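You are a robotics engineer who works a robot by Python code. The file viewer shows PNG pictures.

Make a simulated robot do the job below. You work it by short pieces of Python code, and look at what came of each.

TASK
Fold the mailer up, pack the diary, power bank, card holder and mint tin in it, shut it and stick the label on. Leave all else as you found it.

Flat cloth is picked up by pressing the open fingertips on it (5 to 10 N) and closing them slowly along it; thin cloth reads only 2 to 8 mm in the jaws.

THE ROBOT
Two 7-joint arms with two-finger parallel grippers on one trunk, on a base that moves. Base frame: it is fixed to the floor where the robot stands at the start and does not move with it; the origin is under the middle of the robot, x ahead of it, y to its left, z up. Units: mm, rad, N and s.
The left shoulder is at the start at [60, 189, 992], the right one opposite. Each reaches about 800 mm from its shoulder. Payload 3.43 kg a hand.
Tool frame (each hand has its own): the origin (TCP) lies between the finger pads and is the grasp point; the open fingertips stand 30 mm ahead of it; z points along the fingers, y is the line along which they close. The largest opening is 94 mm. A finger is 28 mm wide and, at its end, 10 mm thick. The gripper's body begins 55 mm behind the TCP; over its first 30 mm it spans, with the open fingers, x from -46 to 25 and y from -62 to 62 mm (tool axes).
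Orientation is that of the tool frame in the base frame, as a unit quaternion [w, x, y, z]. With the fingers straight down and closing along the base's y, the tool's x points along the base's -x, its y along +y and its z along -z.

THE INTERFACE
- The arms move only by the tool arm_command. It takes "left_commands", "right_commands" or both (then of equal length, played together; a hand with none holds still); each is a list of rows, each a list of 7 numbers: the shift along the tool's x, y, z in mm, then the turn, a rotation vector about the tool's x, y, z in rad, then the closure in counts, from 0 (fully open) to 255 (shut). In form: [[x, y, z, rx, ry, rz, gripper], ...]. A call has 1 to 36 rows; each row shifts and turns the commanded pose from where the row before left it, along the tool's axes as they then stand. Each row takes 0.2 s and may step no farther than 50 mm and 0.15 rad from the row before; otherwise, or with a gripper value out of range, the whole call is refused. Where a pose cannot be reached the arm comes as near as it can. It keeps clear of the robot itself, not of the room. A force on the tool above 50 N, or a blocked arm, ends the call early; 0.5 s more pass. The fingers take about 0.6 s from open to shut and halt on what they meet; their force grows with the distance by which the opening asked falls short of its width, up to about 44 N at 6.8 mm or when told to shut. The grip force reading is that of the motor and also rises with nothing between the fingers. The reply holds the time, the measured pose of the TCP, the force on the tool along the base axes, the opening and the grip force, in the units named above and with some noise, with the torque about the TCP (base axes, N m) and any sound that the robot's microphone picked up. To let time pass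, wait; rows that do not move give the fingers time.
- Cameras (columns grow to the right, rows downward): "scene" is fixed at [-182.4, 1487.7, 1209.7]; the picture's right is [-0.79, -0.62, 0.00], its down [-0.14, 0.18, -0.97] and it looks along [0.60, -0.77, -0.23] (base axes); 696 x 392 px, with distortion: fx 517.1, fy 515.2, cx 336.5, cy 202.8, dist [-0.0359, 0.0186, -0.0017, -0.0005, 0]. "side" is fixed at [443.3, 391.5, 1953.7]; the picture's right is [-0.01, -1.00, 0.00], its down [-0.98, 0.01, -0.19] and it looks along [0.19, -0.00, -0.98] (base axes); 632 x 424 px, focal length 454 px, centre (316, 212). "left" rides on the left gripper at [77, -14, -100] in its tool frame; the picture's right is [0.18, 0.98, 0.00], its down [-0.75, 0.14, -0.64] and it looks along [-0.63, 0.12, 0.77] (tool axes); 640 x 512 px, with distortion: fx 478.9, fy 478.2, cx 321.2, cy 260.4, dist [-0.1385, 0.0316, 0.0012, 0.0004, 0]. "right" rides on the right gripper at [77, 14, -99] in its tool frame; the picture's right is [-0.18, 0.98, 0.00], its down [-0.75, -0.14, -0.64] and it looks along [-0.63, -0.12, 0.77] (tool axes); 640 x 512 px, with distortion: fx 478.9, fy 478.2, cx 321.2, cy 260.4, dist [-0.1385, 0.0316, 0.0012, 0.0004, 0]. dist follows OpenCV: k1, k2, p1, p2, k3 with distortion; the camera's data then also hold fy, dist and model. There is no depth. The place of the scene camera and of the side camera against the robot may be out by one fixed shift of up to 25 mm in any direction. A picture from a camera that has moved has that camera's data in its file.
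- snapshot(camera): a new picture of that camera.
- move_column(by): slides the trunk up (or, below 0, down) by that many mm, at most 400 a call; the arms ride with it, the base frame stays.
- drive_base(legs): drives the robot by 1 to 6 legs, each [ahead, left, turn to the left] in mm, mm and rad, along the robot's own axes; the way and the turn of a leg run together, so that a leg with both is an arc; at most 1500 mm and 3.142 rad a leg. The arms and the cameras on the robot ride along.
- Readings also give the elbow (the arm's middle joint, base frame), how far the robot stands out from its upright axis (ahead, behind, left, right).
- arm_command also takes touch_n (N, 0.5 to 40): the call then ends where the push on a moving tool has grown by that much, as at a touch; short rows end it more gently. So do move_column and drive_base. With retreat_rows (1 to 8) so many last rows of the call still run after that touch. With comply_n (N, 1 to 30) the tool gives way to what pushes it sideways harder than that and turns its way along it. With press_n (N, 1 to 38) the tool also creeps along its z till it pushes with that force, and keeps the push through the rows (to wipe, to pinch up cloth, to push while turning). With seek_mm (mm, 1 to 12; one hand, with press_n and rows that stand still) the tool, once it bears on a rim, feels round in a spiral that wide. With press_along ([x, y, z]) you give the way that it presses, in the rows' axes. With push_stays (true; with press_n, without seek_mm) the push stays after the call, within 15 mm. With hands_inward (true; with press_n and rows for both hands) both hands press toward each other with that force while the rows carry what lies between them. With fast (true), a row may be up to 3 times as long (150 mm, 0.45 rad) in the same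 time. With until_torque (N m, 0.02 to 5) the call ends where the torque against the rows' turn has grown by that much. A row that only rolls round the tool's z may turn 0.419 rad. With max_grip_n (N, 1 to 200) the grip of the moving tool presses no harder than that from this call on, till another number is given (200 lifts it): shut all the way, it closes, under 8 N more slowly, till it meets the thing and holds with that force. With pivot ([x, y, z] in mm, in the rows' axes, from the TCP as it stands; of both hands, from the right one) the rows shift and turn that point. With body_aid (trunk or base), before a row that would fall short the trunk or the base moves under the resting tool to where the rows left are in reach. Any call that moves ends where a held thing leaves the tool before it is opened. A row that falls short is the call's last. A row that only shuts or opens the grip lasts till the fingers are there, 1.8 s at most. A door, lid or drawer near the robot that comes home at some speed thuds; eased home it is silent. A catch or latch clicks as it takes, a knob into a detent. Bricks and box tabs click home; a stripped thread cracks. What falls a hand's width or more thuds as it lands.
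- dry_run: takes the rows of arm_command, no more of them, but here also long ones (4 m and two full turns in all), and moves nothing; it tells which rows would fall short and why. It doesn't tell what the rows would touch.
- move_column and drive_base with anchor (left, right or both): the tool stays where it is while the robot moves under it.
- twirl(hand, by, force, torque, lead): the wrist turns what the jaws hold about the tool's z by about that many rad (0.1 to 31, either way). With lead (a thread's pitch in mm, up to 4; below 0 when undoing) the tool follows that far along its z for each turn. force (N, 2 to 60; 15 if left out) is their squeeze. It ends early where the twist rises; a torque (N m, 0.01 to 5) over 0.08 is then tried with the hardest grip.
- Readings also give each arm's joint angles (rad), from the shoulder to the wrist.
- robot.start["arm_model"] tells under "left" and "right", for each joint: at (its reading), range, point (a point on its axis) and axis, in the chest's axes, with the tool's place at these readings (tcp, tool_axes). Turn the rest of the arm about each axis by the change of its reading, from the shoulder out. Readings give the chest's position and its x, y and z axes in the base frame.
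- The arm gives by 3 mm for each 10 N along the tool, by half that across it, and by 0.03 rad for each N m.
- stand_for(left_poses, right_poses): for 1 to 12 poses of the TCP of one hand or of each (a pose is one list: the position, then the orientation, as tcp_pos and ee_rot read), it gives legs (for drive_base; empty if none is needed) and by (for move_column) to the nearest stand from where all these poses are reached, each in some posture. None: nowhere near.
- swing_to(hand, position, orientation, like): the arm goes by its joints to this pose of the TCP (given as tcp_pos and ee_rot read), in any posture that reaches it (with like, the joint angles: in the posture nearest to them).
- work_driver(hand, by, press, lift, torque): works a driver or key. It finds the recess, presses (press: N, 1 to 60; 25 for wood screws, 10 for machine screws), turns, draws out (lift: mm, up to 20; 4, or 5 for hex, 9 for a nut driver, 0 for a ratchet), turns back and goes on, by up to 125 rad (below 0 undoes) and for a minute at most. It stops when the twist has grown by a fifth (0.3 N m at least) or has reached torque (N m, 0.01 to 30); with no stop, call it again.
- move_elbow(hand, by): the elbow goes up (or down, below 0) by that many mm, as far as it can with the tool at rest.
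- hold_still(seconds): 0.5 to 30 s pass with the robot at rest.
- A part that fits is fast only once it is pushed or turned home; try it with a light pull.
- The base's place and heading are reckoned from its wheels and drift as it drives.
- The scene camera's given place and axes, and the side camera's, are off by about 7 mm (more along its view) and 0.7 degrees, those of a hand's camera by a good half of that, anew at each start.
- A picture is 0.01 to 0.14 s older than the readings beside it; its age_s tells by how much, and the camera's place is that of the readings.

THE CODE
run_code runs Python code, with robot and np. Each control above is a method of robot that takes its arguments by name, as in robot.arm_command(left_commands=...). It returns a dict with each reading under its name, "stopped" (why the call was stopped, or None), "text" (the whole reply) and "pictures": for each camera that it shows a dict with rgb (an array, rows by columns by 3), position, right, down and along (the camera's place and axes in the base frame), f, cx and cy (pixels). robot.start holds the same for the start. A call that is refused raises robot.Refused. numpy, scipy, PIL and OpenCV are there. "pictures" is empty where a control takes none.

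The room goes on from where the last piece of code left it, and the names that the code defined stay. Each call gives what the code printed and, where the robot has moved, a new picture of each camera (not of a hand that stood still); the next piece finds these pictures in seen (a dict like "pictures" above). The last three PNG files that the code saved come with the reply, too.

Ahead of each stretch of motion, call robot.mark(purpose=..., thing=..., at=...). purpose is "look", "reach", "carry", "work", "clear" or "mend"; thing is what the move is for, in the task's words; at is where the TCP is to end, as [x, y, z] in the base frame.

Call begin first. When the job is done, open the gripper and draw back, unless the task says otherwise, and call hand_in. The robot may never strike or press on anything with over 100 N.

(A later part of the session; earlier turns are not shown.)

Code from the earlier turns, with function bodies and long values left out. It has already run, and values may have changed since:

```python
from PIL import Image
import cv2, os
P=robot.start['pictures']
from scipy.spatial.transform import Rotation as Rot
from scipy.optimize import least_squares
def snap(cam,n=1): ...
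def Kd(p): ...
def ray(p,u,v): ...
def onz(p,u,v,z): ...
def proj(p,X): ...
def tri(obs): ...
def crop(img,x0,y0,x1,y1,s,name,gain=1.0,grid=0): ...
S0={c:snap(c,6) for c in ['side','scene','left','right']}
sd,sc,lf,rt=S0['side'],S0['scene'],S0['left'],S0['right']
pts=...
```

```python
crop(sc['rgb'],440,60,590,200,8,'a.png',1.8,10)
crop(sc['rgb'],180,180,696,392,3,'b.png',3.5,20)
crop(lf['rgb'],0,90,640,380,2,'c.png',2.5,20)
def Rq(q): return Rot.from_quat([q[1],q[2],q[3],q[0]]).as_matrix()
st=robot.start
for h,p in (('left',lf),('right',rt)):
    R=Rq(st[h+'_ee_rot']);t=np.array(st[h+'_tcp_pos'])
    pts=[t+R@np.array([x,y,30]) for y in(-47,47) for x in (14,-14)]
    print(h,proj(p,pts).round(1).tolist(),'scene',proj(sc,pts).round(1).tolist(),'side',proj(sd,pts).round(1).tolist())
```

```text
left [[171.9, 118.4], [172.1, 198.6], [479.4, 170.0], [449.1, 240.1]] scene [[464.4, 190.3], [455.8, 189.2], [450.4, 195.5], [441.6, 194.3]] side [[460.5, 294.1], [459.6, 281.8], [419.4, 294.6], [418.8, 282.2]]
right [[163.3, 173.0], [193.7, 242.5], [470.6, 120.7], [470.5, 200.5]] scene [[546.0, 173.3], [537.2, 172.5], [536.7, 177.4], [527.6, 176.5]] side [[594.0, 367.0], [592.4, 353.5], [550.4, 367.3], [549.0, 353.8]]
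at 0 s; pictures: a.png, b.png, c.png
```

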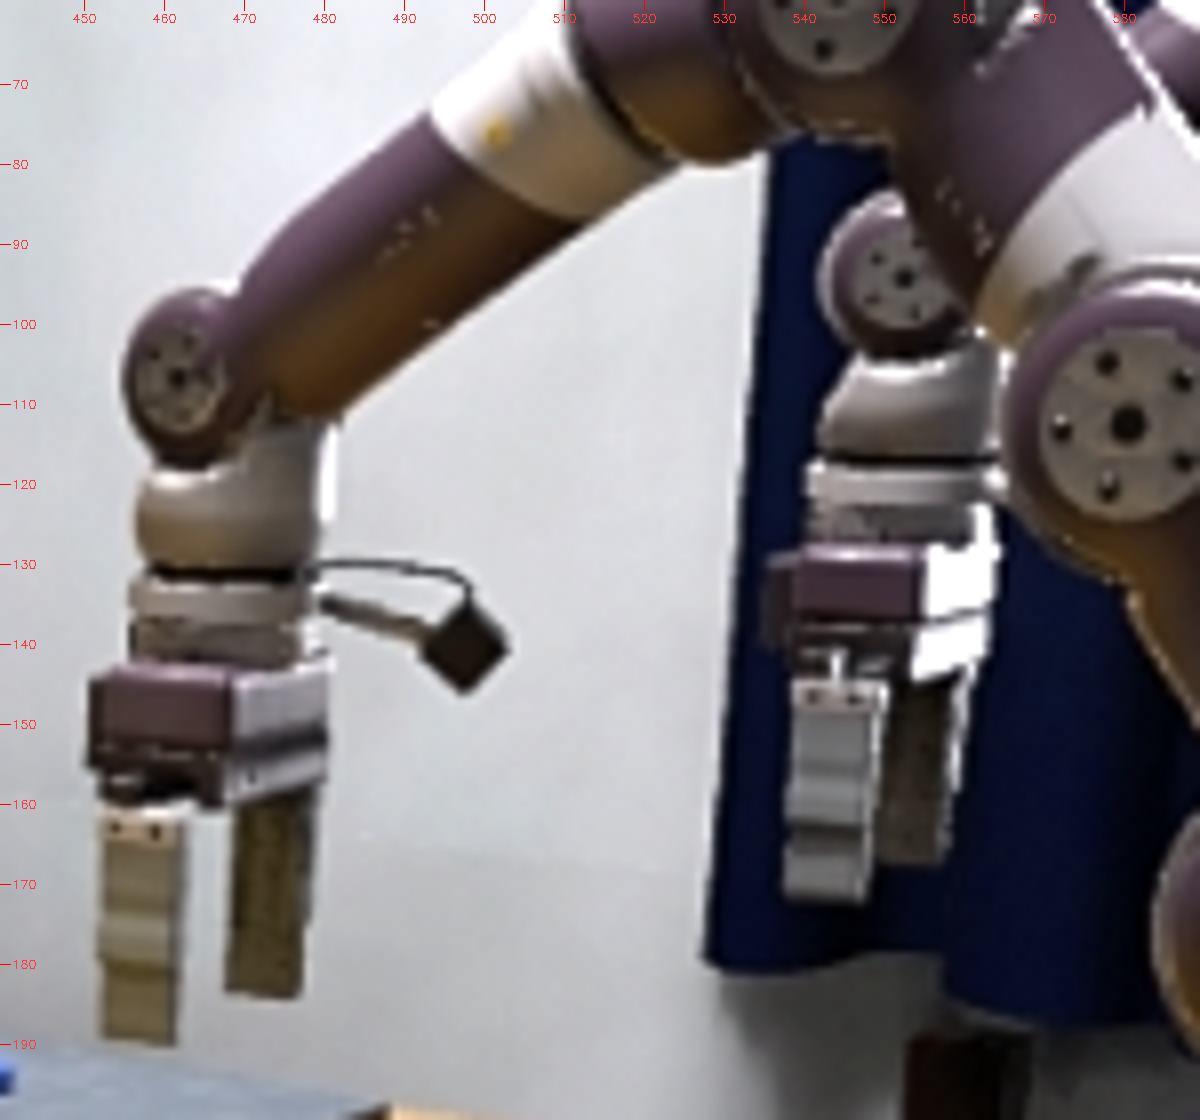

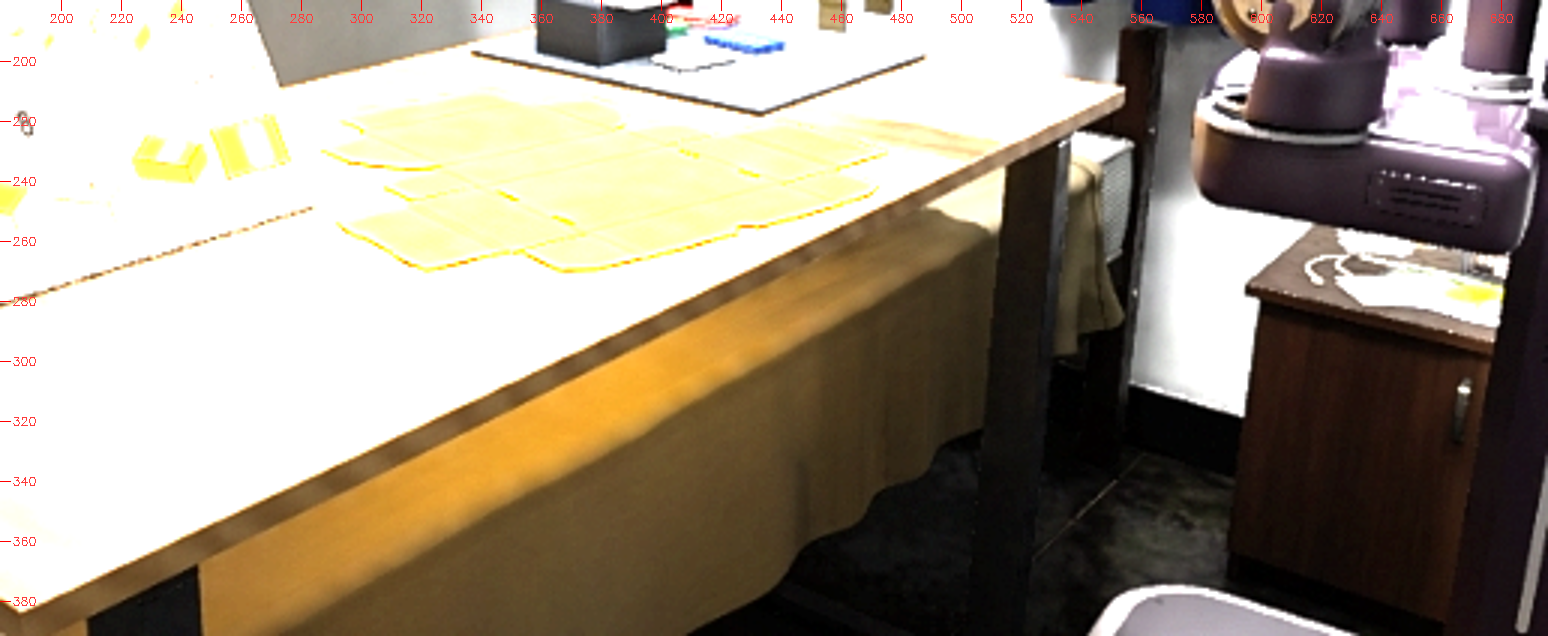

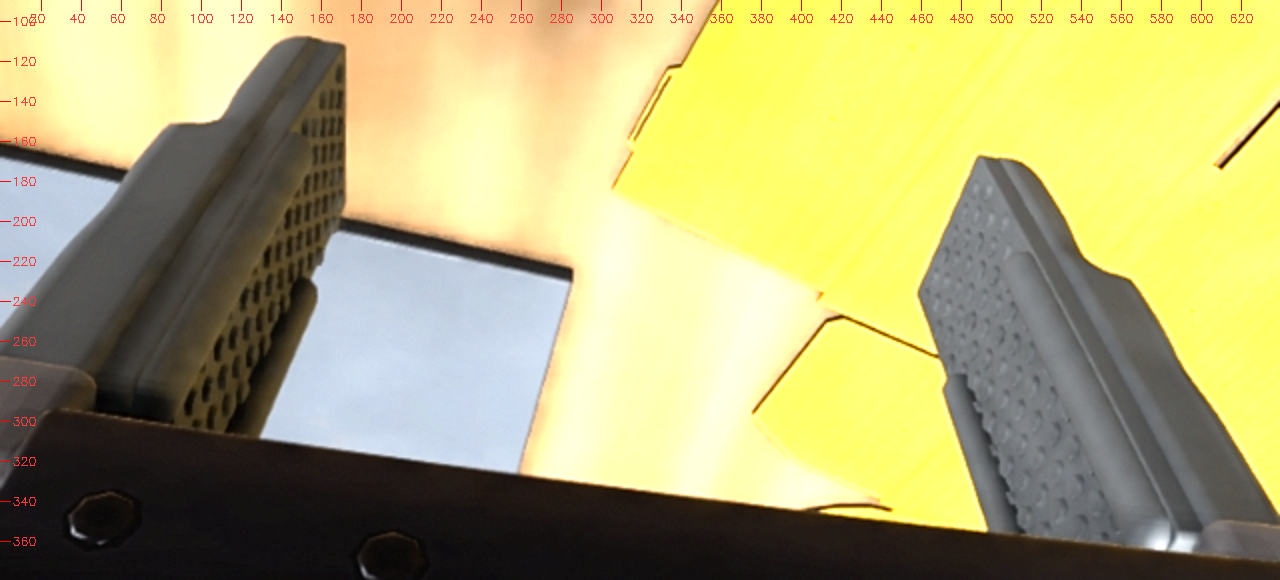

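```python
def adj(p,d):
    # d: shift in camera axes (3), rotvec in camera axes (3)
    A=np.stack([p['right'],p['down'],p['along']],1)
    U,_,V=np.linalg.svd(A);A=U@V
    q=dict(p);q['position']=np.array(p['position'])+A@d[:3]
    B=A@Rot.from_rotvec(d[3:6]).as_matrix()
    q['right'],q['down'],q['along']=B.T; return q
def tips(h,r):
    R=Rq(r[h+'_ee_rot']);t=np.array(r[h+'_tcp_pos']);w=r[h+'_gripper_width']/2
    return [t+R@np.array([x,y,30]) for y in(-w,w) for x in (14,-14)]
TL,TR=tips('left',st),tips('right',st)
known=[('left',TL[0],172,112),('left',TL[1],172,190),('left',TL[2],489,167),('left',TL[3],458,236),
('right',TR[0],167,191),('right',TR[1],196,253),('right',TR[2],461,139),('right',TR[3],462,214),
('scene',TL[0],476.8,184),('scene',TL[1],467.5,183.3),('scene',TL[2]+[0,10,0],461.3,190),('scene',TL[3]+[0,10,0],452,189.3),
('scene',TR[0],557,167.3),('scene',TR[2]+[0,10,0],547.5,172.3),('scene',TR[3]+[0,10,0],537.5,171.7),
('side',TL[2]+[0,10,0],423.5,292),('side',TL[3]+[0,10,0],423.3,280)]
free={'matNL':(5.5,[('side',436.8,247.2),('scene',433.5,216.5),('left',285.7,230)]),
'RinFar':(1.6,[('side',433,259.5),('scene',440.5,220),('left',306,185)]),
'RearCh':(1.6,[('side',406.7,228.3),('left',376,296)]),
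'RoutN':(1.6,[('side',391.5,305),('left',570,26.5),('scene',459,236)]),
'RoutF':(1.6,[('side',404.3,248.6),('left',408.7,240)]),
'slot':(1.6,[('side',365.3,277.5),('left',608,173.5),('scene',425.5,236)]),
'RinNear':(1.6,[('side',421,311),('scene',475,230)]),
'LinFar':(1.6,[('side',236.5,205.3),('scene',291.5,253.5)]),
'LinNear':(1.6,[('side',221,254.5),('scene',322,269.3)]),
'matNR':(5.5,[('side',577,257),('scene',488,197.5),('right',263,345.5)]),
'matFL':(5.5,[('side',440.5,96.5),('scene',336.5,196.5)]),
'tabNR':(0,[('side',588,350),('scene',554,209),('right',150.5,93)]),
'tabNL':(0,[('side',36,311),('scene',187,384)]),
'tabFL':(0,[('side',80,60.5),('scene',30,267.5)]),
'flapL':(1.6,[('side',292.5,146.7),('scene',286.5,229.5)]),
'baseFL':(1.6,[('side',276,273),('scene',374.5,257)]),
'baseBR':(1.6,[('side',377,241),('scene',402,227.5)])}
names=['side','scene','left','right']
def cams(x):
    C={}
    for i,n in enumerate(names):
        C[n]=adj(S0[n],x[6*i:6*i+6])
        if i<2: C[n]['position']=C[n]['position']+x[24:27]
    return C
def res(x,verbose=False):
    C=cams(x);r=[]
    for i,n in enumerate(names):
        s=np.array([7,7,12,.012,.012,.012]) if i<2 else np.array([4,4,5,.007,.007,.007])
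        r+=list(x[6*i:6*i+6]/s)
    r+=list(x[24:27]/12)
    for c,X,u,v in known:
        e=proj(C[c],X)[0]-[u,v]; r+=list(e/(1.5 if c in('left','right') else 0.7))
        if verbose: print(c,e.round(1),end=';')
    for j,(k,(dz,o)) in enumerate(free.items()):
        X=[x[28+2*j],x[29+2*j],x[27]+dz]
        for c,u,v in o:
            e=proj(C[c],X)[0]-[u,v]; r+=list(e/(1.0 if c in('left','right') else 0.6))
            if verbose: print(k,c,e.round(1),end=';')
    return np.array(r)
x0=np.zeros(28+2*len(free));x0[27]=795
for j,(k,(dz,o)) in enumerate(free.items()): x0[28+2*j:30+2*j]=onz(sd,o[0][1],o[0][2],795)[:2]
sol=least_squares(res,x0,x_scale='jac',loss='soft_l1');x=sol.x;res(x,True)
print();print(x[:24].reshape(4,6).round(3),x[24:28].round(1))
cov=np.linalg.inv(sol.jac.T@sol.jac);print('sd z',np.sqrt(cov[27,27]))
for j,k in enumerate(free): print(k,x[28+2*j:30+2*j].round(1))
CAL={n:x[6*i:6*i+6].copy() for i,n in enumerate(names)};SH=x[24:27].copy();ZT=x[27]
def cal(p,n):
    q=adj(p,CAL[n])
    if n in('side','scene'): q['position']=q['position']+SH
    return q
```

```text
left [ 0.4 -1.1];left [0.2 4.2];left [-0.2 -1.6];left [-1.3  1.6];right [-0.3 -1.8];right [0.2 1.4];right [ 0.2 -0.1];right [ 0.1 -0.2];scene [-0.8  0.5];scene [-0.2  0.1];scene [-0.5  0.4];scene [-0.2 -0.2];scene [0.2 0.1];scene [-0.4 -0.3];scene [ 0.4 -0.7];side [0.3 0.8];side [-0.1  0.5];matNL side [-1.  -0.3];matNL scene [-0.5  0.2];matNL left [-0.4 -0.7];RinFar side [ 0.1 -0.4];RinFar scene [0.3 0.1];RinFar left [ 0.1 -0. ];RearCh side [0.4 0.3];RearCh left [0.2 0.4];RoutN side [-0.1  0.2];RoutN left [0.  0.2];RoutN scene [ 0.3 -0.5];RoutF side [ 0.7 -0. ];RoutF left [0.3 0.1];slot side [ 0.1 -0.5];slot left [ 0.1 -0.3];slot scene [-0.1  0.2];RinNear side [-0.  -0.3];RinNear scene [0.3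 0.3];LinFar side [ 0.  -0.1];LinFar scene [0.1 0.3];LinNear side [0.2 0. ];LinNear scene [-0.1  0.3];matNR side [-1.  0.];matNR scene [-0.3 -0. ];matNR right [-0.7 -0.1];matFL side [-0.1 -0.1];matFL scene [ 0.2 -0.1];tabNR side [0.2 0.8];tabNR scene [ 0.2 -0.8];tabNR right [0.3 0.4];tabNL side [-0.2  0.2];tabNL scene [-0.  -0.3];tabFL side [0.1 0.2];tabFL scene [-0.1 -0.3];flapL side [-0.1 -0. ];flapL scene [ 0.1 -0.3];baseFL side [ 0.  -0.2];baseFL scene [0.1 0.4];baseBR side [-0.2 -0.4];baseBR scene [0.6 0.2];
[[ 1.540e-01  1.241e+00 -2.210e+00 -1.100e-02 -7.000e-03  1.000e-03]
 [-7.312e+00 -4.740e-01 -6.830e-01 -1.200e-02 -8.000e-03  1.000e-03]
 [-1.952e+00  7.080e-01  4.342e+00 -0.000e+00  3.000e-03 -1.000e-03]
 [ 1.513e+00 -4.475e+00 -6.473e+00 -4.000e-03 -4.000e-03  3.000e-03]] [  9.6  13.8   3.1 780.7]
sd z 1.3987022565475296
matNL [570.7 102.8]
RinFar [539.4 110.4]
RearCh [619.6 173.9]
RoutN [423.8 222.2]
RoutF [567.3 181.7]
slot [495.2 286.2]
RinNear [409.6 148.1]
LinFar [685.9 621.5]
LinNear [555.8 658.2]
matNR [ 541.5 -255.1]
matFL [984.5  67.4]
tabNR [ 308.8 -262.9]
tabNL [ 415.8 1126.9]
tabFL [1105.4 1072.9]
flapL [845.8 474. ]
baseFL [507.6 515.5]
baseBR [588.7 253.9]
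at 0 s; pictures: none, as the robot has not moved
```

```python
sdc=cal(sd,'side');scc=cal(sc,'scene')
zb=ZT+1.6
cor={k:onz(sdc,u,v,zb) for k,(u,v) in dict(FL=(276,273),FR=(362.6,297.4),BR=(377.3,241),BL=(293.6,218)).items()}
print({k:v.round(1) for k,v in cor.items()})
C0=np.mean(list(cor.values()),0)
uu=(cor['FR']-cor['FL']+cor['BR']-cor['BL']);vv=(cor['BL']-cor['FL']+cor['BR']-cor['FR'])
print(C0,np.linalg.norm(uu)/2,np.linalg.norm(vv)/2,np.degrees(np.arctan2(uu[1],uu[0])),np.degrees(np.arctan2(vv[1],vv[0])))
def frame(c,yaw):
    # columns: u (right), v (away), w (up); yaw = heading of v
    return np.array(c,float),np.array([[np.sin(yaw),np.cos(yaw),0],[-np.cos(yaw),np.sin(yaw),0],[0,0,1]])
def rect(p,F,w,u0,u1,v0,v1,s,name=None,gain=1.0,grid=20):
    c,B=F
    U,V=np.meshgrid(np.arange(u0,u1,1/s),np.arange(v1,v0,-1/s))
    X=c+np.stack([U,V,np.full_like(U,w)],-1).reshape(-1,3)@B.T
    Y=X-p['position'];z=Y@p['along'];a=(Y@p['right'])/z;b=(Y@p['down'])/z
    K,d=Kd(p);r2=a*a+b*b;k=1+d[0]*r2+d[1]*r2*r2
    mu=K[0,0]*(a*k+2*d[2]*a*b+d[3]*(r2+2*a*a))+K[0,2];mv=K[1,1]*(b*k+d[2]*(r2+2*b*b)+2*d[3]*a*b)+K[1,2]
    mu[(z<10)|(r2>1.2)]=-50
    im=cv2.remap(p['rgb'],mu.reshape(U.shape).astype(np.float32),mv.reshape(U.shape).astype(np.float32),cv2.INTER_CUBIC)
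    im=np.clip(im.astype(float)*gain,0,255).astype(np.uint8)
    if grid:
        for a in range(int(np.ceil(u0/grid))*grid,int(u1),grid):
            for b in range(int(np.ceil(v0/grid))*grid,int(v1),grid):
                cv2.circle(im,(int(round((a-u0)*s)),int(round((v1-b)*s))),1,(0,0,255),-1)
            cv2.putText(im,str(a),(int((a-u0)*s)-12,12),0,0.38,(255,255,255),1)
        for b in range(int(np.ceil(v0/grid))*grid,int(v1),grid):
            cv2.putText(im,str(b),(0,int((v1-b)*s)+4),0,0.38,(255,255,255),1)
    if name: Image.fromarray(im).save(name)
    return im
yaw0=np.mean([np.arctan2(uu[1],uu[0])+np.pi/2,np.arctan2(vv[1],vv[0])])
F0=frame([C0[0],C0[1],ZT],yaw0);print(np.degrees(yaw0))
rect(sdc,F0,1.6,-300,300,-200,380,2.4,'a.png',1.2)
rect(cal(lf,'left'),F0,1.6,80,300,-100,180,5,'b.png',1.5,10)
# bed edge / base front
for u,v in[(440,370),(490,335),(380,390)]:
    print([onz(scc,u,v,z).round() for z in (0,100,200)])
print('robot base',[onz(sdc,u,v,z).round() for u,v in[(376,360),(430,355)] for z in(200,300)],[onz(scc,560,377,z).round() for z in(200,300)])
print('chest',tri([(scc,578,240),(sdc,497,400)]))
```

```text
{'FL': array([507.2, 515.6, 782.3]), 'FR': array([443.8, 294.7, 782.3]), 'BR': array([587.6, 252.8, 782.3]), 'BL': array([650.2, 470.5, 782.3])}
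[547.18292351 383.40861676 782.28379395] 228.20159895325318 149.8707085704754 -106.02040928147628 -16.88889970276288
-16.45465449211958
[array([ 711., -289.,    0.]), array([ 638., -141.,  100.]), array([566.,   7., 200.])]
[array([ 665., -714.,    0.]), array([ 597., -531.,  100.]), array([ 528., -348.,  200.])]
[array([830., -12.,   0.]), array([748., 114., 100.]), array([665., 239., 200.])]
robot base [array([211., 196., 200.]), array([225., 208., 300.]), array([228.,  -5., 200.]), array([241.,  19., 300.])] [array([ 215., -207.,  200.]), array([177., -38., 300.])]
chest (array([180.75218284, -42.28726751, 747.76337321]), [array([-2.6,  0.5]), array([1.3, 2.9])])
at 0 s; pictures: a.png, b.png
```

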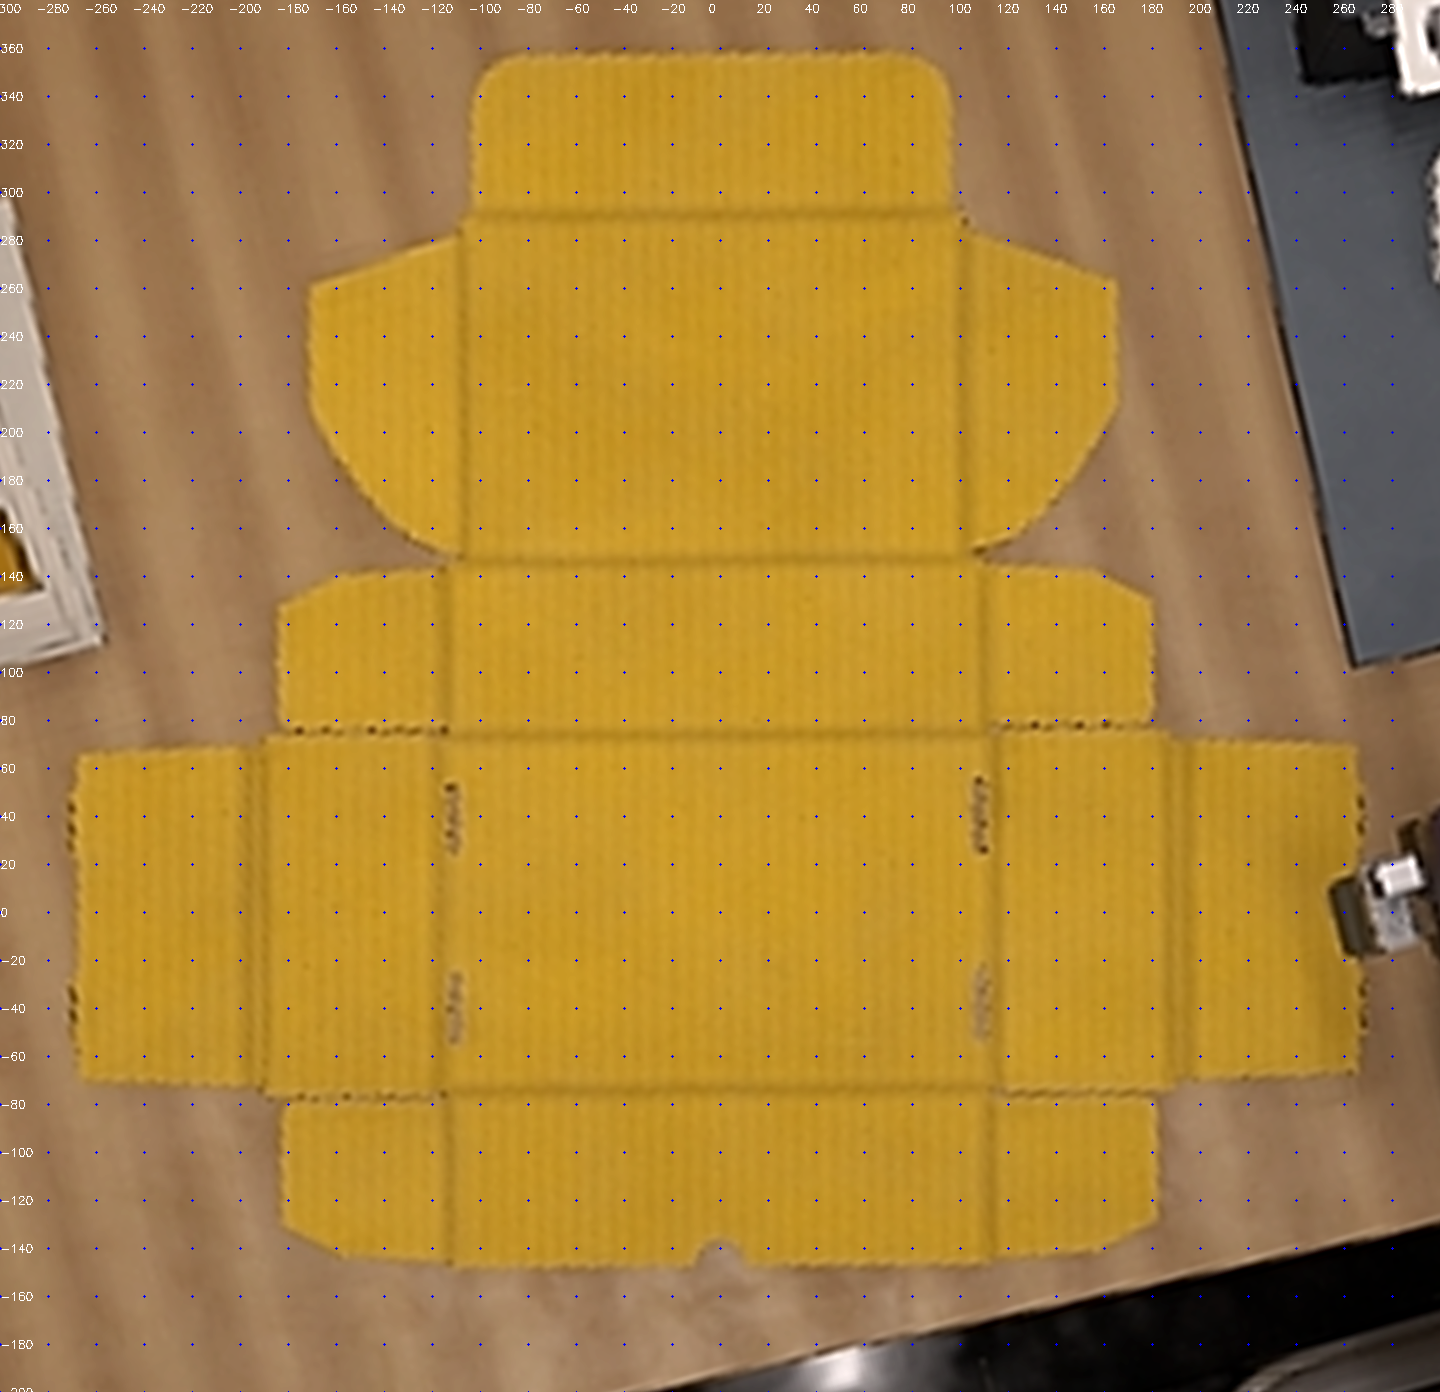

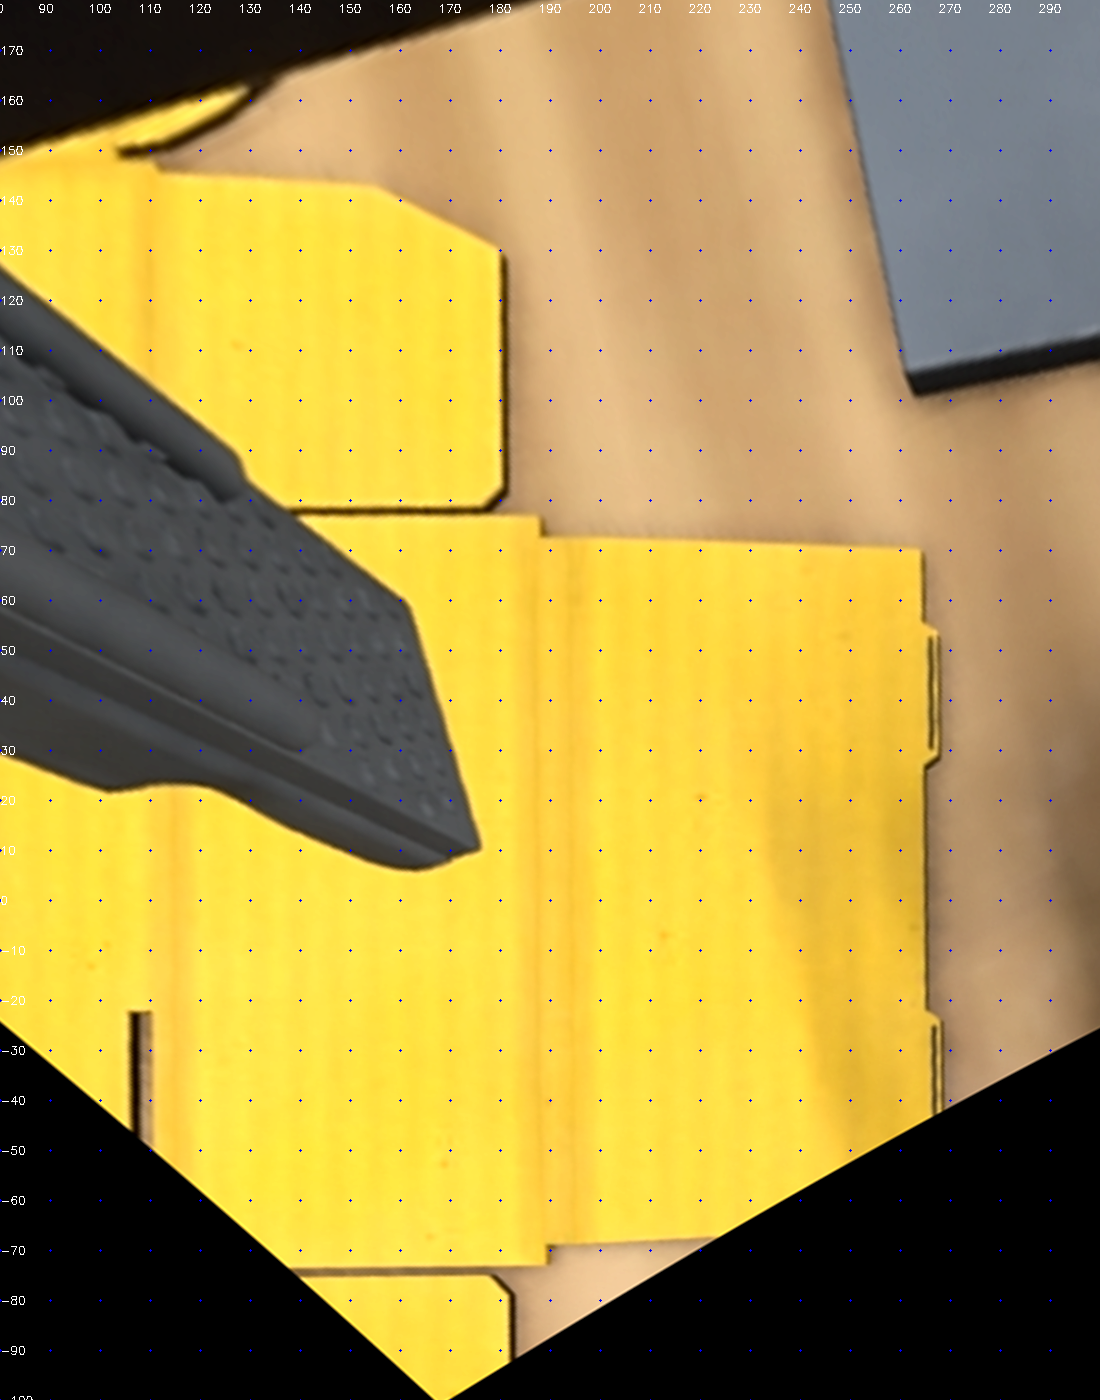

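```python
AM=st['arm_model']
def fk(h,q):
    m=AM[h];R=np.eye(3);t=np.zeros(3);pts=[];axs=[]
    for i in range(7):
        a=np.array(m['axis'][i]);a=a/np.linalg.norm(a);p=np.array(m['point'][i])
        pts.append(R@p+t);axs.append(R@a)
        Ri=Rot.from_rotvec(a*(q[i]-m['at'][i])).as_matrix()
        t=R@(p-Ri@p)+t;R=R@Ri
    return R@np.array(m['tcp'])+t,R@np.array(m['tool_axes']).T,np.array(pts),np.array(axs)
def ik(h,p,R,q0,margin=0.03):
    lo,hi=np.array(AM[h]['range']).T;lo=lo+margin;hi=hi-margin
    q=np.clip(np.array(q0,float),lo,hi)
    def f(q):
        a,B,_,_=fk(h,q);return np.r_[a-p,200*Rot.from_matrix(B@R.T).as_rotvec(),0.3*(q-q0)]
    def J(q):
        a,B,P_,A=fk(h,q);return np.vstack([np.cross(A,a-P_).T,200*A.T,0.3*np.eye(7)])
    s=least_squares(f,q,J,bounds=(lo-1e-9,hi+1e-9),max_nfev=60)
    return s.x,np.linalg.norm(s.fun[:6])
def ori(z,x):
    z=np.array(z,float);z/=np.linalg.norm(z);x=np.array(x,float);x=x-z*(x@z);x/=np.linalg.norm(x)
    return np.stack([x,np.cross(z,x),z],1)
def Rv(ax,deg): 
    ax=np.array(ax,float);return Rot.from_rotvec(ax/np.linalg.norm(ax)*np.radians(deg)).as_matrix()
U_,V_,W_=np.eye(3)
Bc=np.array([[0,1,0],[-1,0,0],[0,0,1.]])  # box axes in chest axes when the robot faces the box
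def test(h,p,R,v0,zc,u0=0):
    pc=Bc@(np.array(p,float)-[u0,v0,0])+[0,0,ZT-zc]
    q0=np.array([0,.5,.2,1.6,0,.7,0.]);best=None
    for j7 in(0,1.5,-1.5):
        q0[6]=j7;q,e=ik(h,pc,Bc@R,q0.copy())
        if best is None or e<best[1]-.5: best=(q,e)
    return best
D=-W_
poses={'front edge':('right',[55,-100,30],ori(D,U_)),
'front over':('right',[55,5,80],ori(D,U_)),
'hold':('left',[-60,20,32],ori(D,-U_)),
'flap edge':('right',[125,235,30],ori(D,-V_)),
'flap edge t20':('right',[125,225,33],ori(Rv(U_,20)@D,-V_)),
'flap up':('right',[150,40,163],ori([-1,1,0],W_)),
'side edge':('right',[220,0,30],ori(D,-V_)),
'side over':('right',[70,0,160],ori(D,-V_)),
'ear':('right',[140,100,70],ori(D,U_)),
'tuck':('right',[0,40,270],ori([0,1,-1],-V_))}
for zc in(1140,1190,1250):
  for v0 in(-340,-380,-430):
    print(zc,v0,{k:round(test(h,p,R,v0,zc)[1]) for k,(h,p,R) in poses.items()})
rtc=cal(rt,'right')
print('bed',[onz(rtc,60,122,z).round() for z in(450,550,650)],onz(scc,545,335,0).round(),[onz(scc,400,315,z).round() for z in(450,550,650)])
```

```text
1140 -340 {'front edge': 0, 'front over': 0, 'hold': 0, 'flap edge': 0, 'flap edge t20': 0, 'flap up': 27, 'side edge': 0, 'side over': 0, 'ear': 0, 'tuck': 0}
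1140 -380 {'front edge': 0, 'front over': 0, 'hold': 0, 'flap edge': 1, 'flap edge t20': 0, 'flap up': 12, 'side edge': 0, 'side over': 0, 'ear': 0, 'tuck': 0}
1140 -430 {'front edge': 0, 'front over': 0, 'hold': 0, 'flap edge': 27, 'flap edge t20': 0, 'flap up': 0, 'side edge': 0, 'side over': 0, 'ear': 0, 'tuck': 0}
1190 -340 {'front edge': 0, 'front over': 0, 'hold': 0, 'flap edge': 0, 'flap edge t20': 0, 'flap up': 35, 'side edge': 0, 'side over': 0, 'ear': 0, 'tuck': 0}
1190 -380 {'front edge': 0, 'front over': 0, 'hold': 0, 'flap edge': 2, 'flap edge t20': 0, 'flap up': 17, 'side edge': 0, 'side over': 0, 'ear': 0, 'tuck': 0}
1190 -430 {'front edge': 0, 'front over': 0, 'hold': 0, 'flap edge': 31, 'flap edge t20': 0, 'flap up': 0, 'side edge': 0, 'side over': 0, 'ear': 0, 'tuck': 0}
1250 -340 {'front edge': 0, 'front over': 0, 'hold': 0, 'flap edge': 0, 'flap edge t20': 0, 'flap up': 33, 'side edge': 0, 'side over': 0, 'ear': 0, 'tuck': 0}
1250 -380 {'front edge': 0, 'front over': 0, 'hold': 0, 'flap edge': 10, 'flap edge t20': 0, 'flap up': 15, 'side edge': 0, 'side over': 0, 'ear': 0, 'tuck': 0}
1250 -430 {'front edge': 0, 'front over': 0, 'hold': 0, 'flap edge': 43, 'flap edge t20': 0, 'flap up': 0, 'side edge': 0, 'side over': 0, 'ear': 0, 'tuck': 0}
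bed [array([ 413., -550.,  450.]), array([ 383., -483.,  550.]), array([ 353., -416.,  650.])] [ 455. -875.    0.] [array([645., 161., 450.]), array([538., 337., 550.]), array([432., 513., 650.])]
at 0 s; pictures: none, as the robot has not moved
```

```python
import time
LAST={}
def keep(r):
    global LAST
    LAST={k:v for k,v in r.items() if k!='pictures'}; return r
def leg_to(x,y,th):
    x0,y0,t0=LAST['robot x, y, heading'];d=th-t0
    b=np.array([[np.cos(t0),np.sin(t0)],[-np.sin(t0),np.cos(t0)]])@np.array([x-x0,y-y0])
    if abs(d)>1e-4:
        Vm=np.array([[np.sin(d),-(1-np.cos(d))],[1-np.cos(d),np.sin(d)]])/d;b=np.linalg.solve(Vm,b)
    return [float(b[0]),float(b[1]),float(d)]
keep(st)
tgt=F0[0]+F0[1]@np.array([0,-390,0]);print(tgt)
robot.mark(purpose='reach',thing='mailer',at=[650,500,1097])
r=keep(robot.move_column(by=170));print(r['stopped'])
r=keep(robot.drive_base(legs=[leg_to(tgt[0],tgt[1],np.radians(-13))]));print(r['text'])
```

```text
[173.15568068 493.87862003 780.68379395]
None
time: 5.8
left_tcp_pos: [649.2, 497.8, 1097.3]
left_ee_rot: [-0.001, 0.113, 0.994, 0.001]
left_force: [0.1, -0.4, 0.1]
left_wrist_torque: [0.04, -0.01, -0.02]
left_gripper_width: 94.1
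left_grip_force: 0.1
left_joint angles: [-0.197, 0.463, 0.003, 1.712, 0.0, 0.965, 0.195]
left_elbow: [428.4, 597.5, 1429.4]
right_tcp_pos: [437.6, 272.0, 1129.0]
right_ee_rot: [-0.001, 0.111, 0.994, 0.0]
right_force: [-0.1, -0.7, 0.3]
right_wrist_torque: [0.03, 0.01, -0.02]
right_gripper_width: 94.0
right_grip_force: 0.1
right_joint angles: [-0.117, -0.164, 0.22, 2.176, 0.0, 0.909, 0.117]
right_elbow: [202.3, 296.2, 1473.1]
trunk travel left (down, up): [-732.0, 258.0]
robot x, y, heading: [169.9, 496.6, -0.224]
stands out: [514.0, 243.0, 264.0, 263.0]
chest position: [169.8, 495.8, 1160.0]
chest axes: [[0.975, -0.2223, -0.0007], [0.2223, 0.975, 0.0014], [0.0004, -0.0016, 1.0]]
at 6 s; pictures: scene, right, left, side
```

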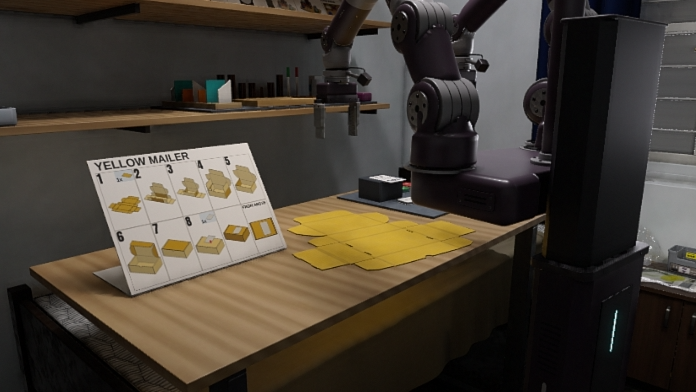

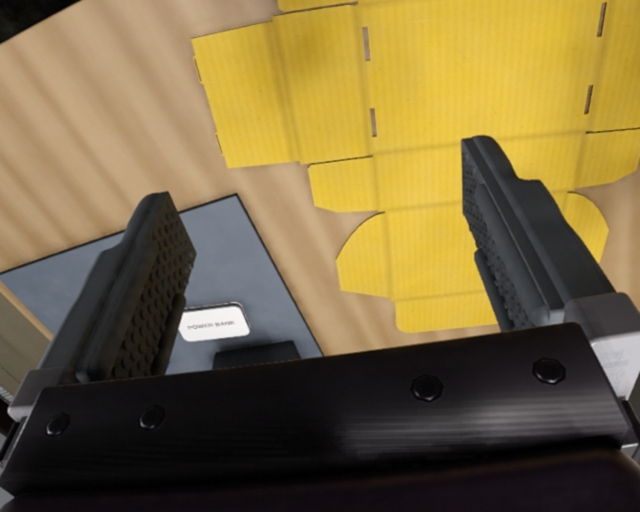

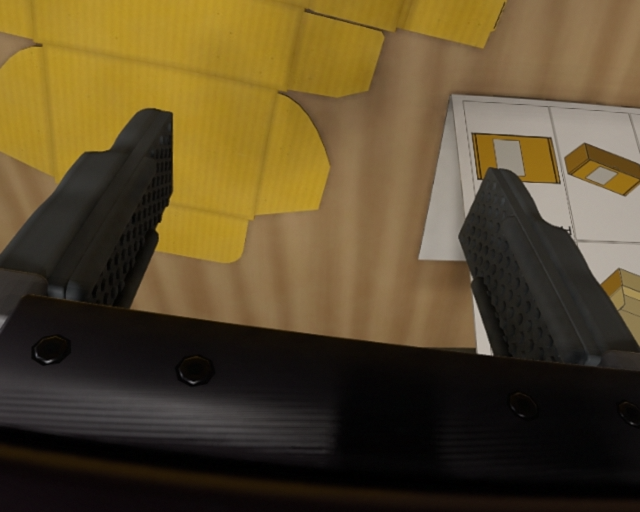

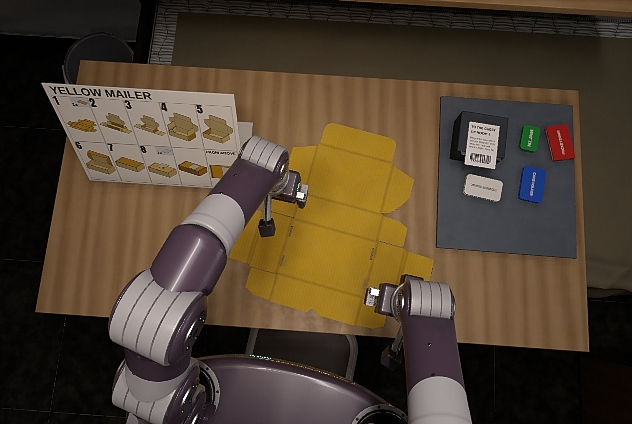

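```python
S1={c:snap(c,5) for c in ['left','right','side','scene']};R1=dict(LAST)
a=rect(cal(S1['right'],'right'),F0,1.6,-200,300,-100,380,2.6,'a.png',1.2)
a=rect(cal(S1['left'],'left'),F0,1.6,-300,200,0,380,2.6,'b.png',1.5)
im=S1['left']['rgb'][::-1,::-1]
crop(im,0,280,200,430,6,'c.png',1.6)
```

```text
at 6 s; pictures: a.png, b.png, c.png
```

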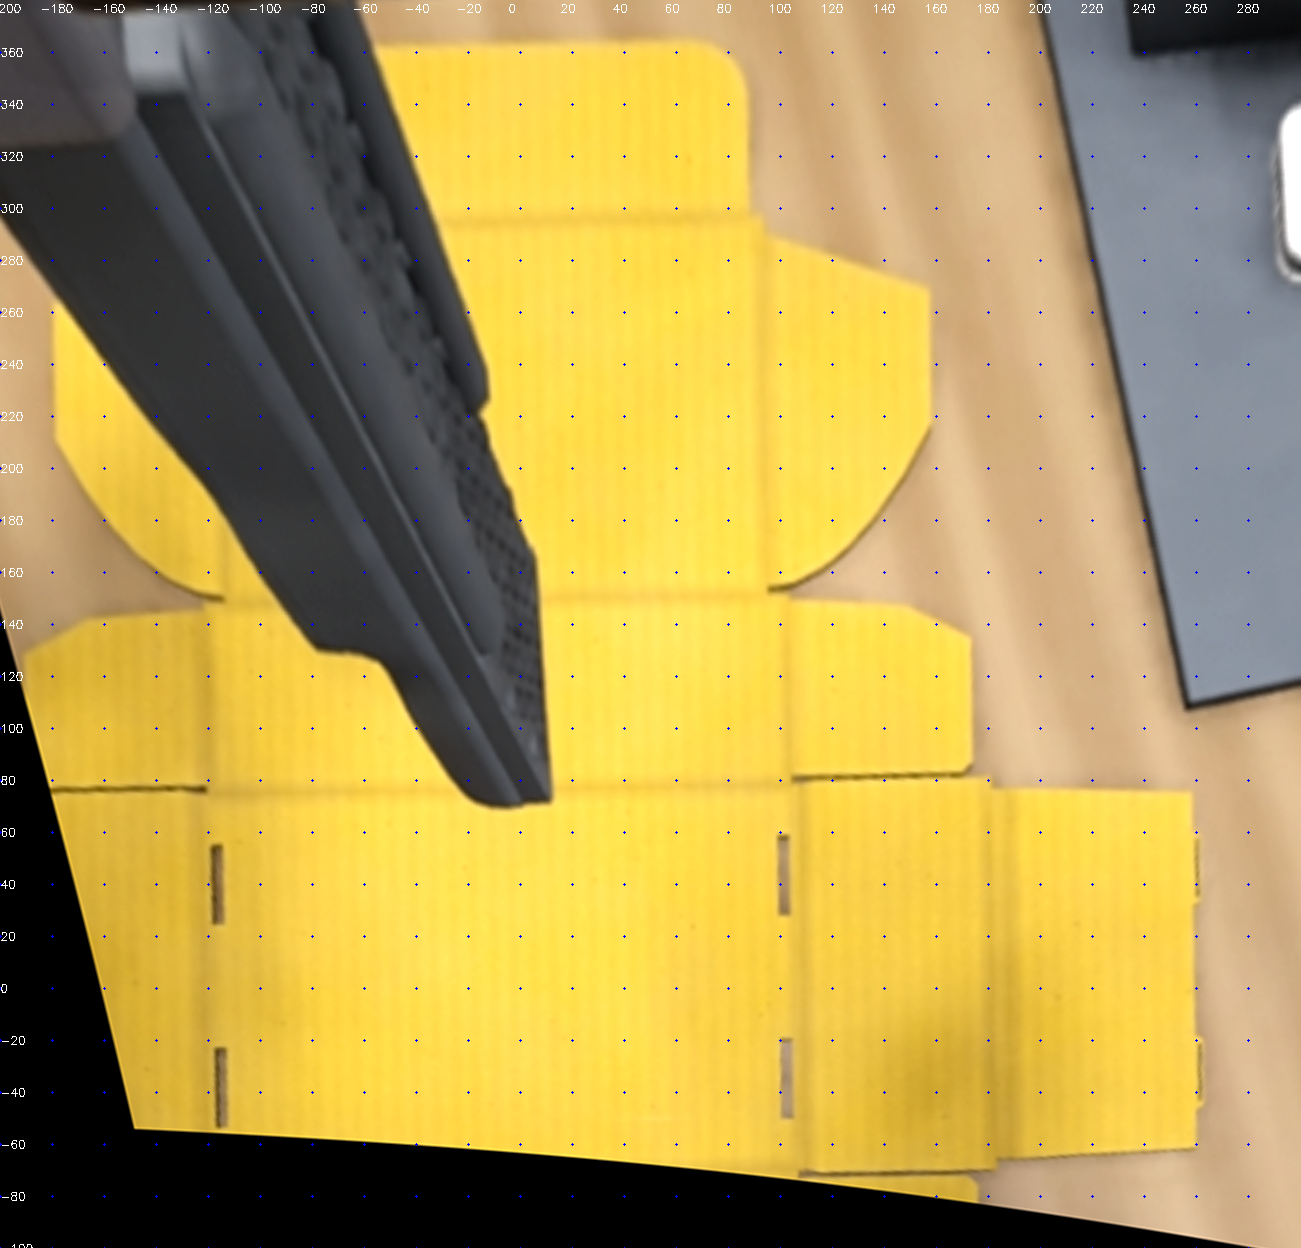

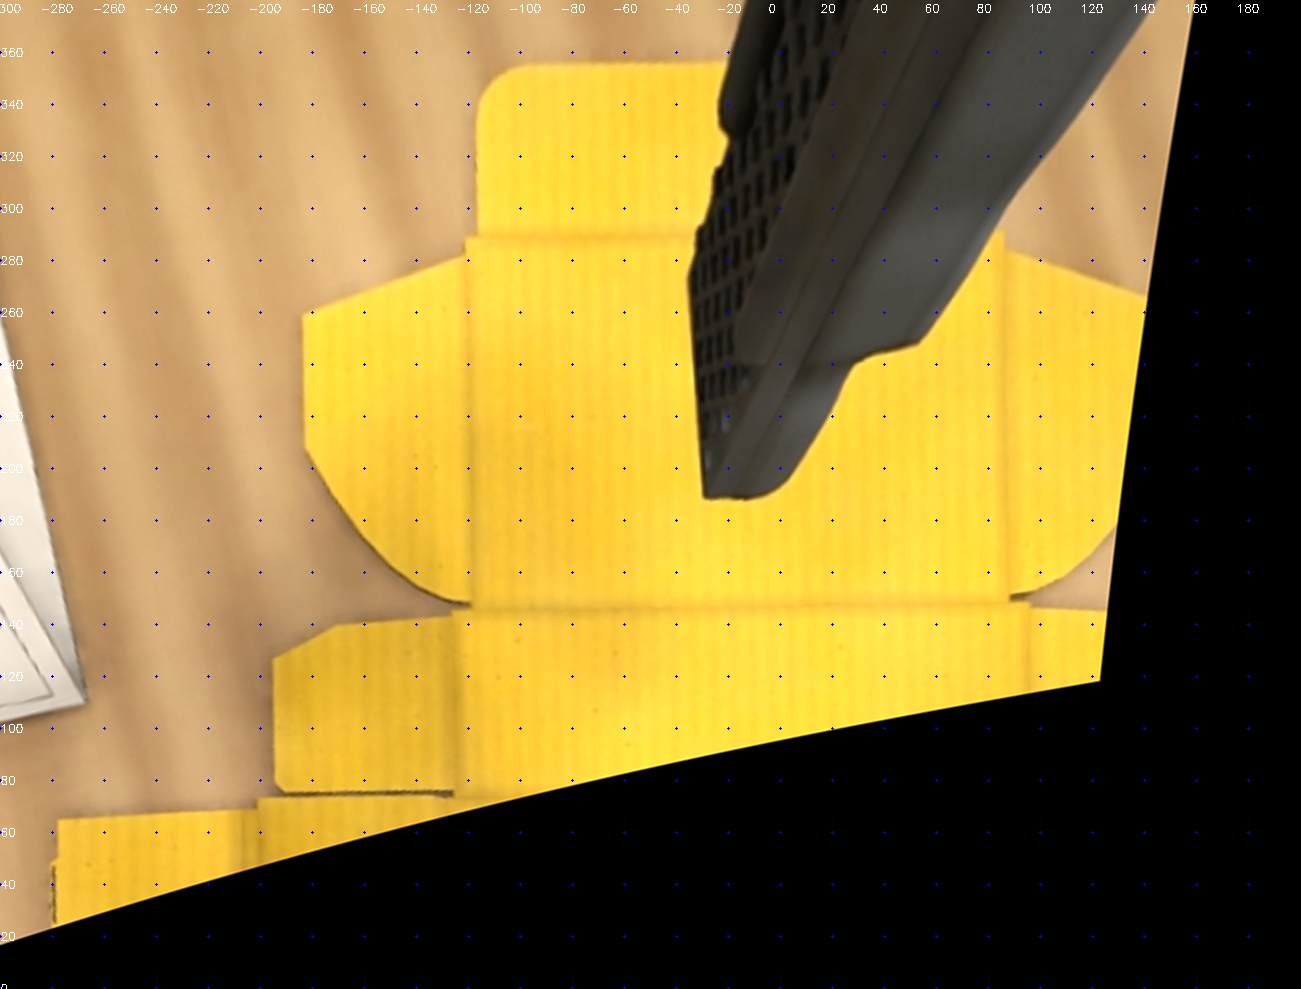

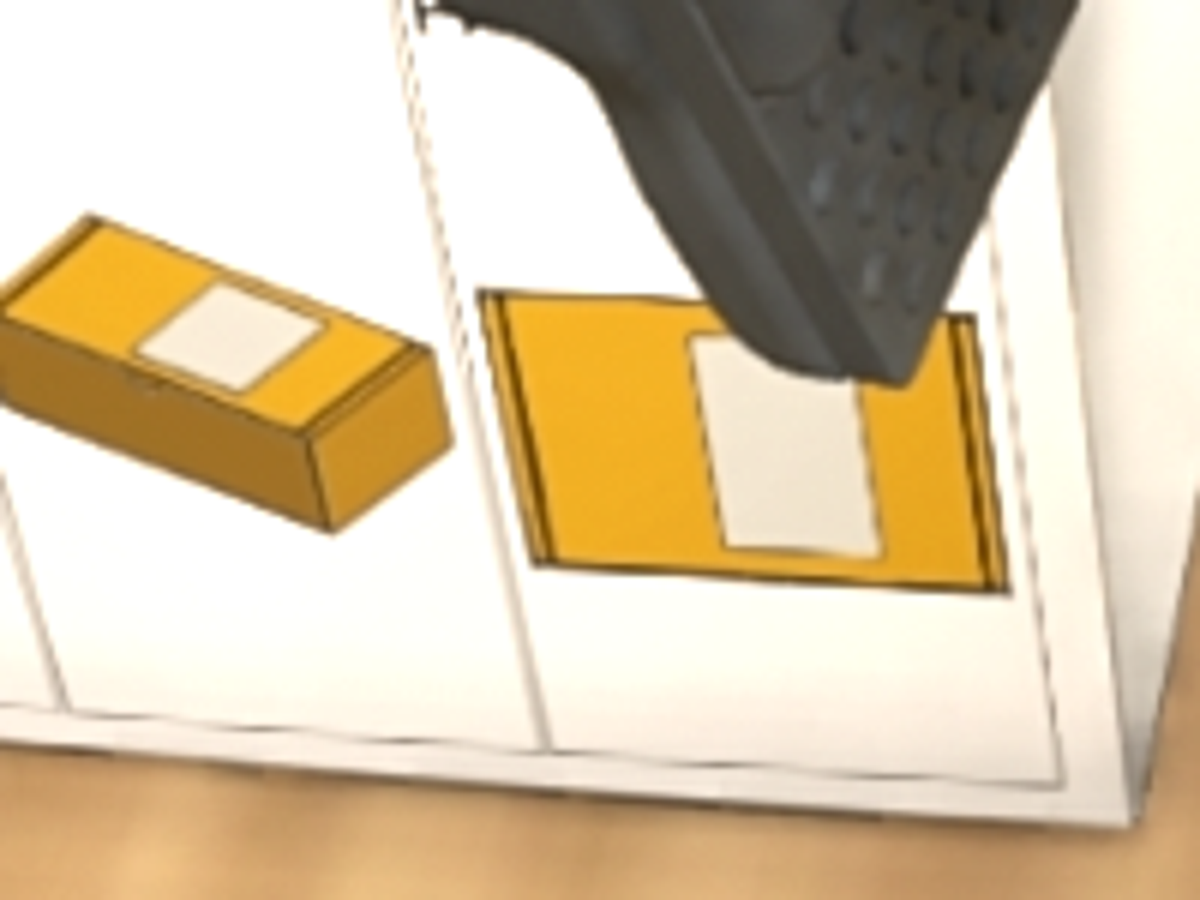

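```python
from scipy.spatial.transform import Slerp
from scipy.interpolate import PchipInterpolator, CubicSpline
FB=frame(F0[0]+F0[1]@np.array([-9,2,0]),yaw0+np.radians(0.9))
def W(p,R=None,F=None):
    F=F or FB
    return F[0]+F[1]@np.array(p,float) if R is None else (F[0]+F[1]@np.array(p,float),F[1]@R)
def Bx(p,F=None):
    F=F or FB
    return F[1].T@(np.array(p,float)-F[0])
def meas(h): return np.array(LAST[h+'_tcp_pos'],float),Rq(LAST[h+'_ee_rot'])
CMD={h:meas(h) for h in('left','right')};GR={'left':0,'right':0}
def cnt(w): return float(np.clip(255*(1-w/94.),0,255))
def cur(h):
    p,R=CMD[h];return Bx(p),FB[1].T@R
def tipto(p,R,off):  # TCP pose that puts tool point off at p
    return np.array(p,float)-R@np.array(off,float),R
def dense(h,wps,start=None,smooth=True):
    # wps: (p,R[,g]) in box frame -> dense path with metric
    p0,R0=start or cur(h);g=GR[h]
    Ps=[p0];Rs=[R0];Gs=[g]
    for w in wps:
        Ps.append(np.array(w[0],float));Rs.append(w[1]);g=w[2] if len(w)>2 else g;Gs.append(g)
    Ps=np.array(Ps);RR=Rot.from_matrix(np.array(Rs))
    d=np.maximum(np.maximum(np.linalg.norm(np.diff(Ps,axis=0),axis=1),300*(RR[1:]*RR[:-1].inv()).magnitude()),np.maximum(0.25*np.abs(np.diff(Gs)),1e-3))
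    s=np.r_[0,np.cumsum(d)]
    fp=PchipInterpolator(s,Ps) if smooth else (lambda t:np.stack([np.interp(t,s,Ps[:,i]) for i in range(3)],-1))
    return s[-1],fp,Slerp(s,RR),(lambda t:np.interp(t,s,Gs))
def prof(n,ease=True):
    if not ease or n<3: return np.arange(1,n+1)/n
    k=min(3,n//2);v=np.minimum(1,np.minimum(np.arange(1,n+1),np.arange(n,0,-1))/(k+.0001)); return np.cumsum(v)/v.sum()
def sample(h,wps,n,ease=True,smooth=True):
    L,fp,fr,fg=dense(h,wps,smooth=smooth);t=np.clip(prof(n,ease)*L,0,L)
    return list(zip(fp(t),fr(t).as_matrix(),fg(t)))
def torows(h,seq):
    p,R=cur(h);rows=[]
    for q,S,g in seq:
        rows.append([float(a) for a in np.r_[R.T@(q-p),Rot.from_matrix(R.T@S).as_rotvec(),round(g)]]);p,R=q,S
    return rows
def show(hs=('left','right')):
    for h in hs:
        p,R=meas(h);c=CMD[h]
        print(h,'tcp',Bx(p).round(1),'off',(FB[1].T@(p-c[0])).round(1),np.degrees(FB[1].T@Rot.from_matrix(R@c[1].T).as_rotvec()).round(1),'F',(FB[1].T@LAST[h+'_force']).round(1),'T',(FB[1].T@LAST[h+'_wrist_torque']).round(2),'w',LAST[h+'_gripper_width'],'g',LAST[h+'_grip_force'])
PIC={}
def play(seqs,dry=False,quiet=False,**kw):
    rows={h+'_commands':torows(h,s) for h,s in seqs.items()}
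    if dry:
        n=len(next(iter(rows.values())));r=robot.dry_run(**{k:v[:36] for k,v in rows.items()});print('dry',n,r['text'][:600]);return r
    r=keep(robot.arm_command(**rows,**kw));PIC.update(r['pictures'])
    for h,s in seqs.items():
        GR[h]=round(s[-1][2])
        CMD[h]=meas(h) if (r['stopped'] or 'press_n' in kw or 'comply_n' in kw) else W(s[-1][0],s[-1][1])
    if not quiet:
        ex=[l for l in r['text'].split('\n') if not l.startswith(('left_','right_','trunk','robot x','stands','chest'))]
        print(r['stopped'],'|',' '.join(ex));show(seqs.keys())
    return r
def plan(left=None,right=None,step=36,n=None,ease=True,smooth=True,hold=0):
    w={h:x for h,x in(('left',left),('right',right)) if x is not None}
    if n is None:
        L=max(dense(h,x)[0] for h,x in w.items());n=max(1,int(np.ceil(L/step)))
        if ease and n>=2:
            while np.diff(np.r_[0,prof(n)]).max()*L>step: n+=1
    out={h:sample(h,x,n,ease,smooth) for h,x in w.items()}
    return {h:s+[s[-1]]*hold for h,s in out.items()}
def go(left=None,right=None,step=36,n=None,ease=True,smooth=True,hold=0,**kw):
    return play(plan(left,right,step,n,ease,smooth,hold),**kw)
RLh=ori(D,-V_)
RRf=ori(D,U_)@Rv([1,0,0],2.5)
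Lw=[([-55,-15,75],RLh,cnt(80))]
Rw=[tipto([75,-153,45],RRf,[0,47,30])+(0,)]
go(Lw,Rw,dry=True)
robot.mark(purpose='reach',thing='mailer front wall',at=W(Rw[0][0]).tolist())
r=go(Lw,Rw)
```

```text
dry 15 every row is in reach
None | time: 9.6 left joints allow a turn about the tool's z of: [3.316, -2.618] right joints allow a turn about the tool's z of: [4.014, -4.712]
left tcp [-54.1 -14.7  74.3] off [ 0.9  0.3 -0.7] [0.1 0.  0.2] F [0.4 0.8 0.4] T [ 0.02 -0.05 -0.02] w 80.0 g 0.1
right tcp [  75.  -107.2   78.4] off [-0.   0.2  1.4] [-0.1 -0.1 -0.1] F [0.1 0.3 0.4] T [-0.01  0.02 -0.02] w 94.0 g 0.1
at 10 s; pictures: scene, right, left, side
```

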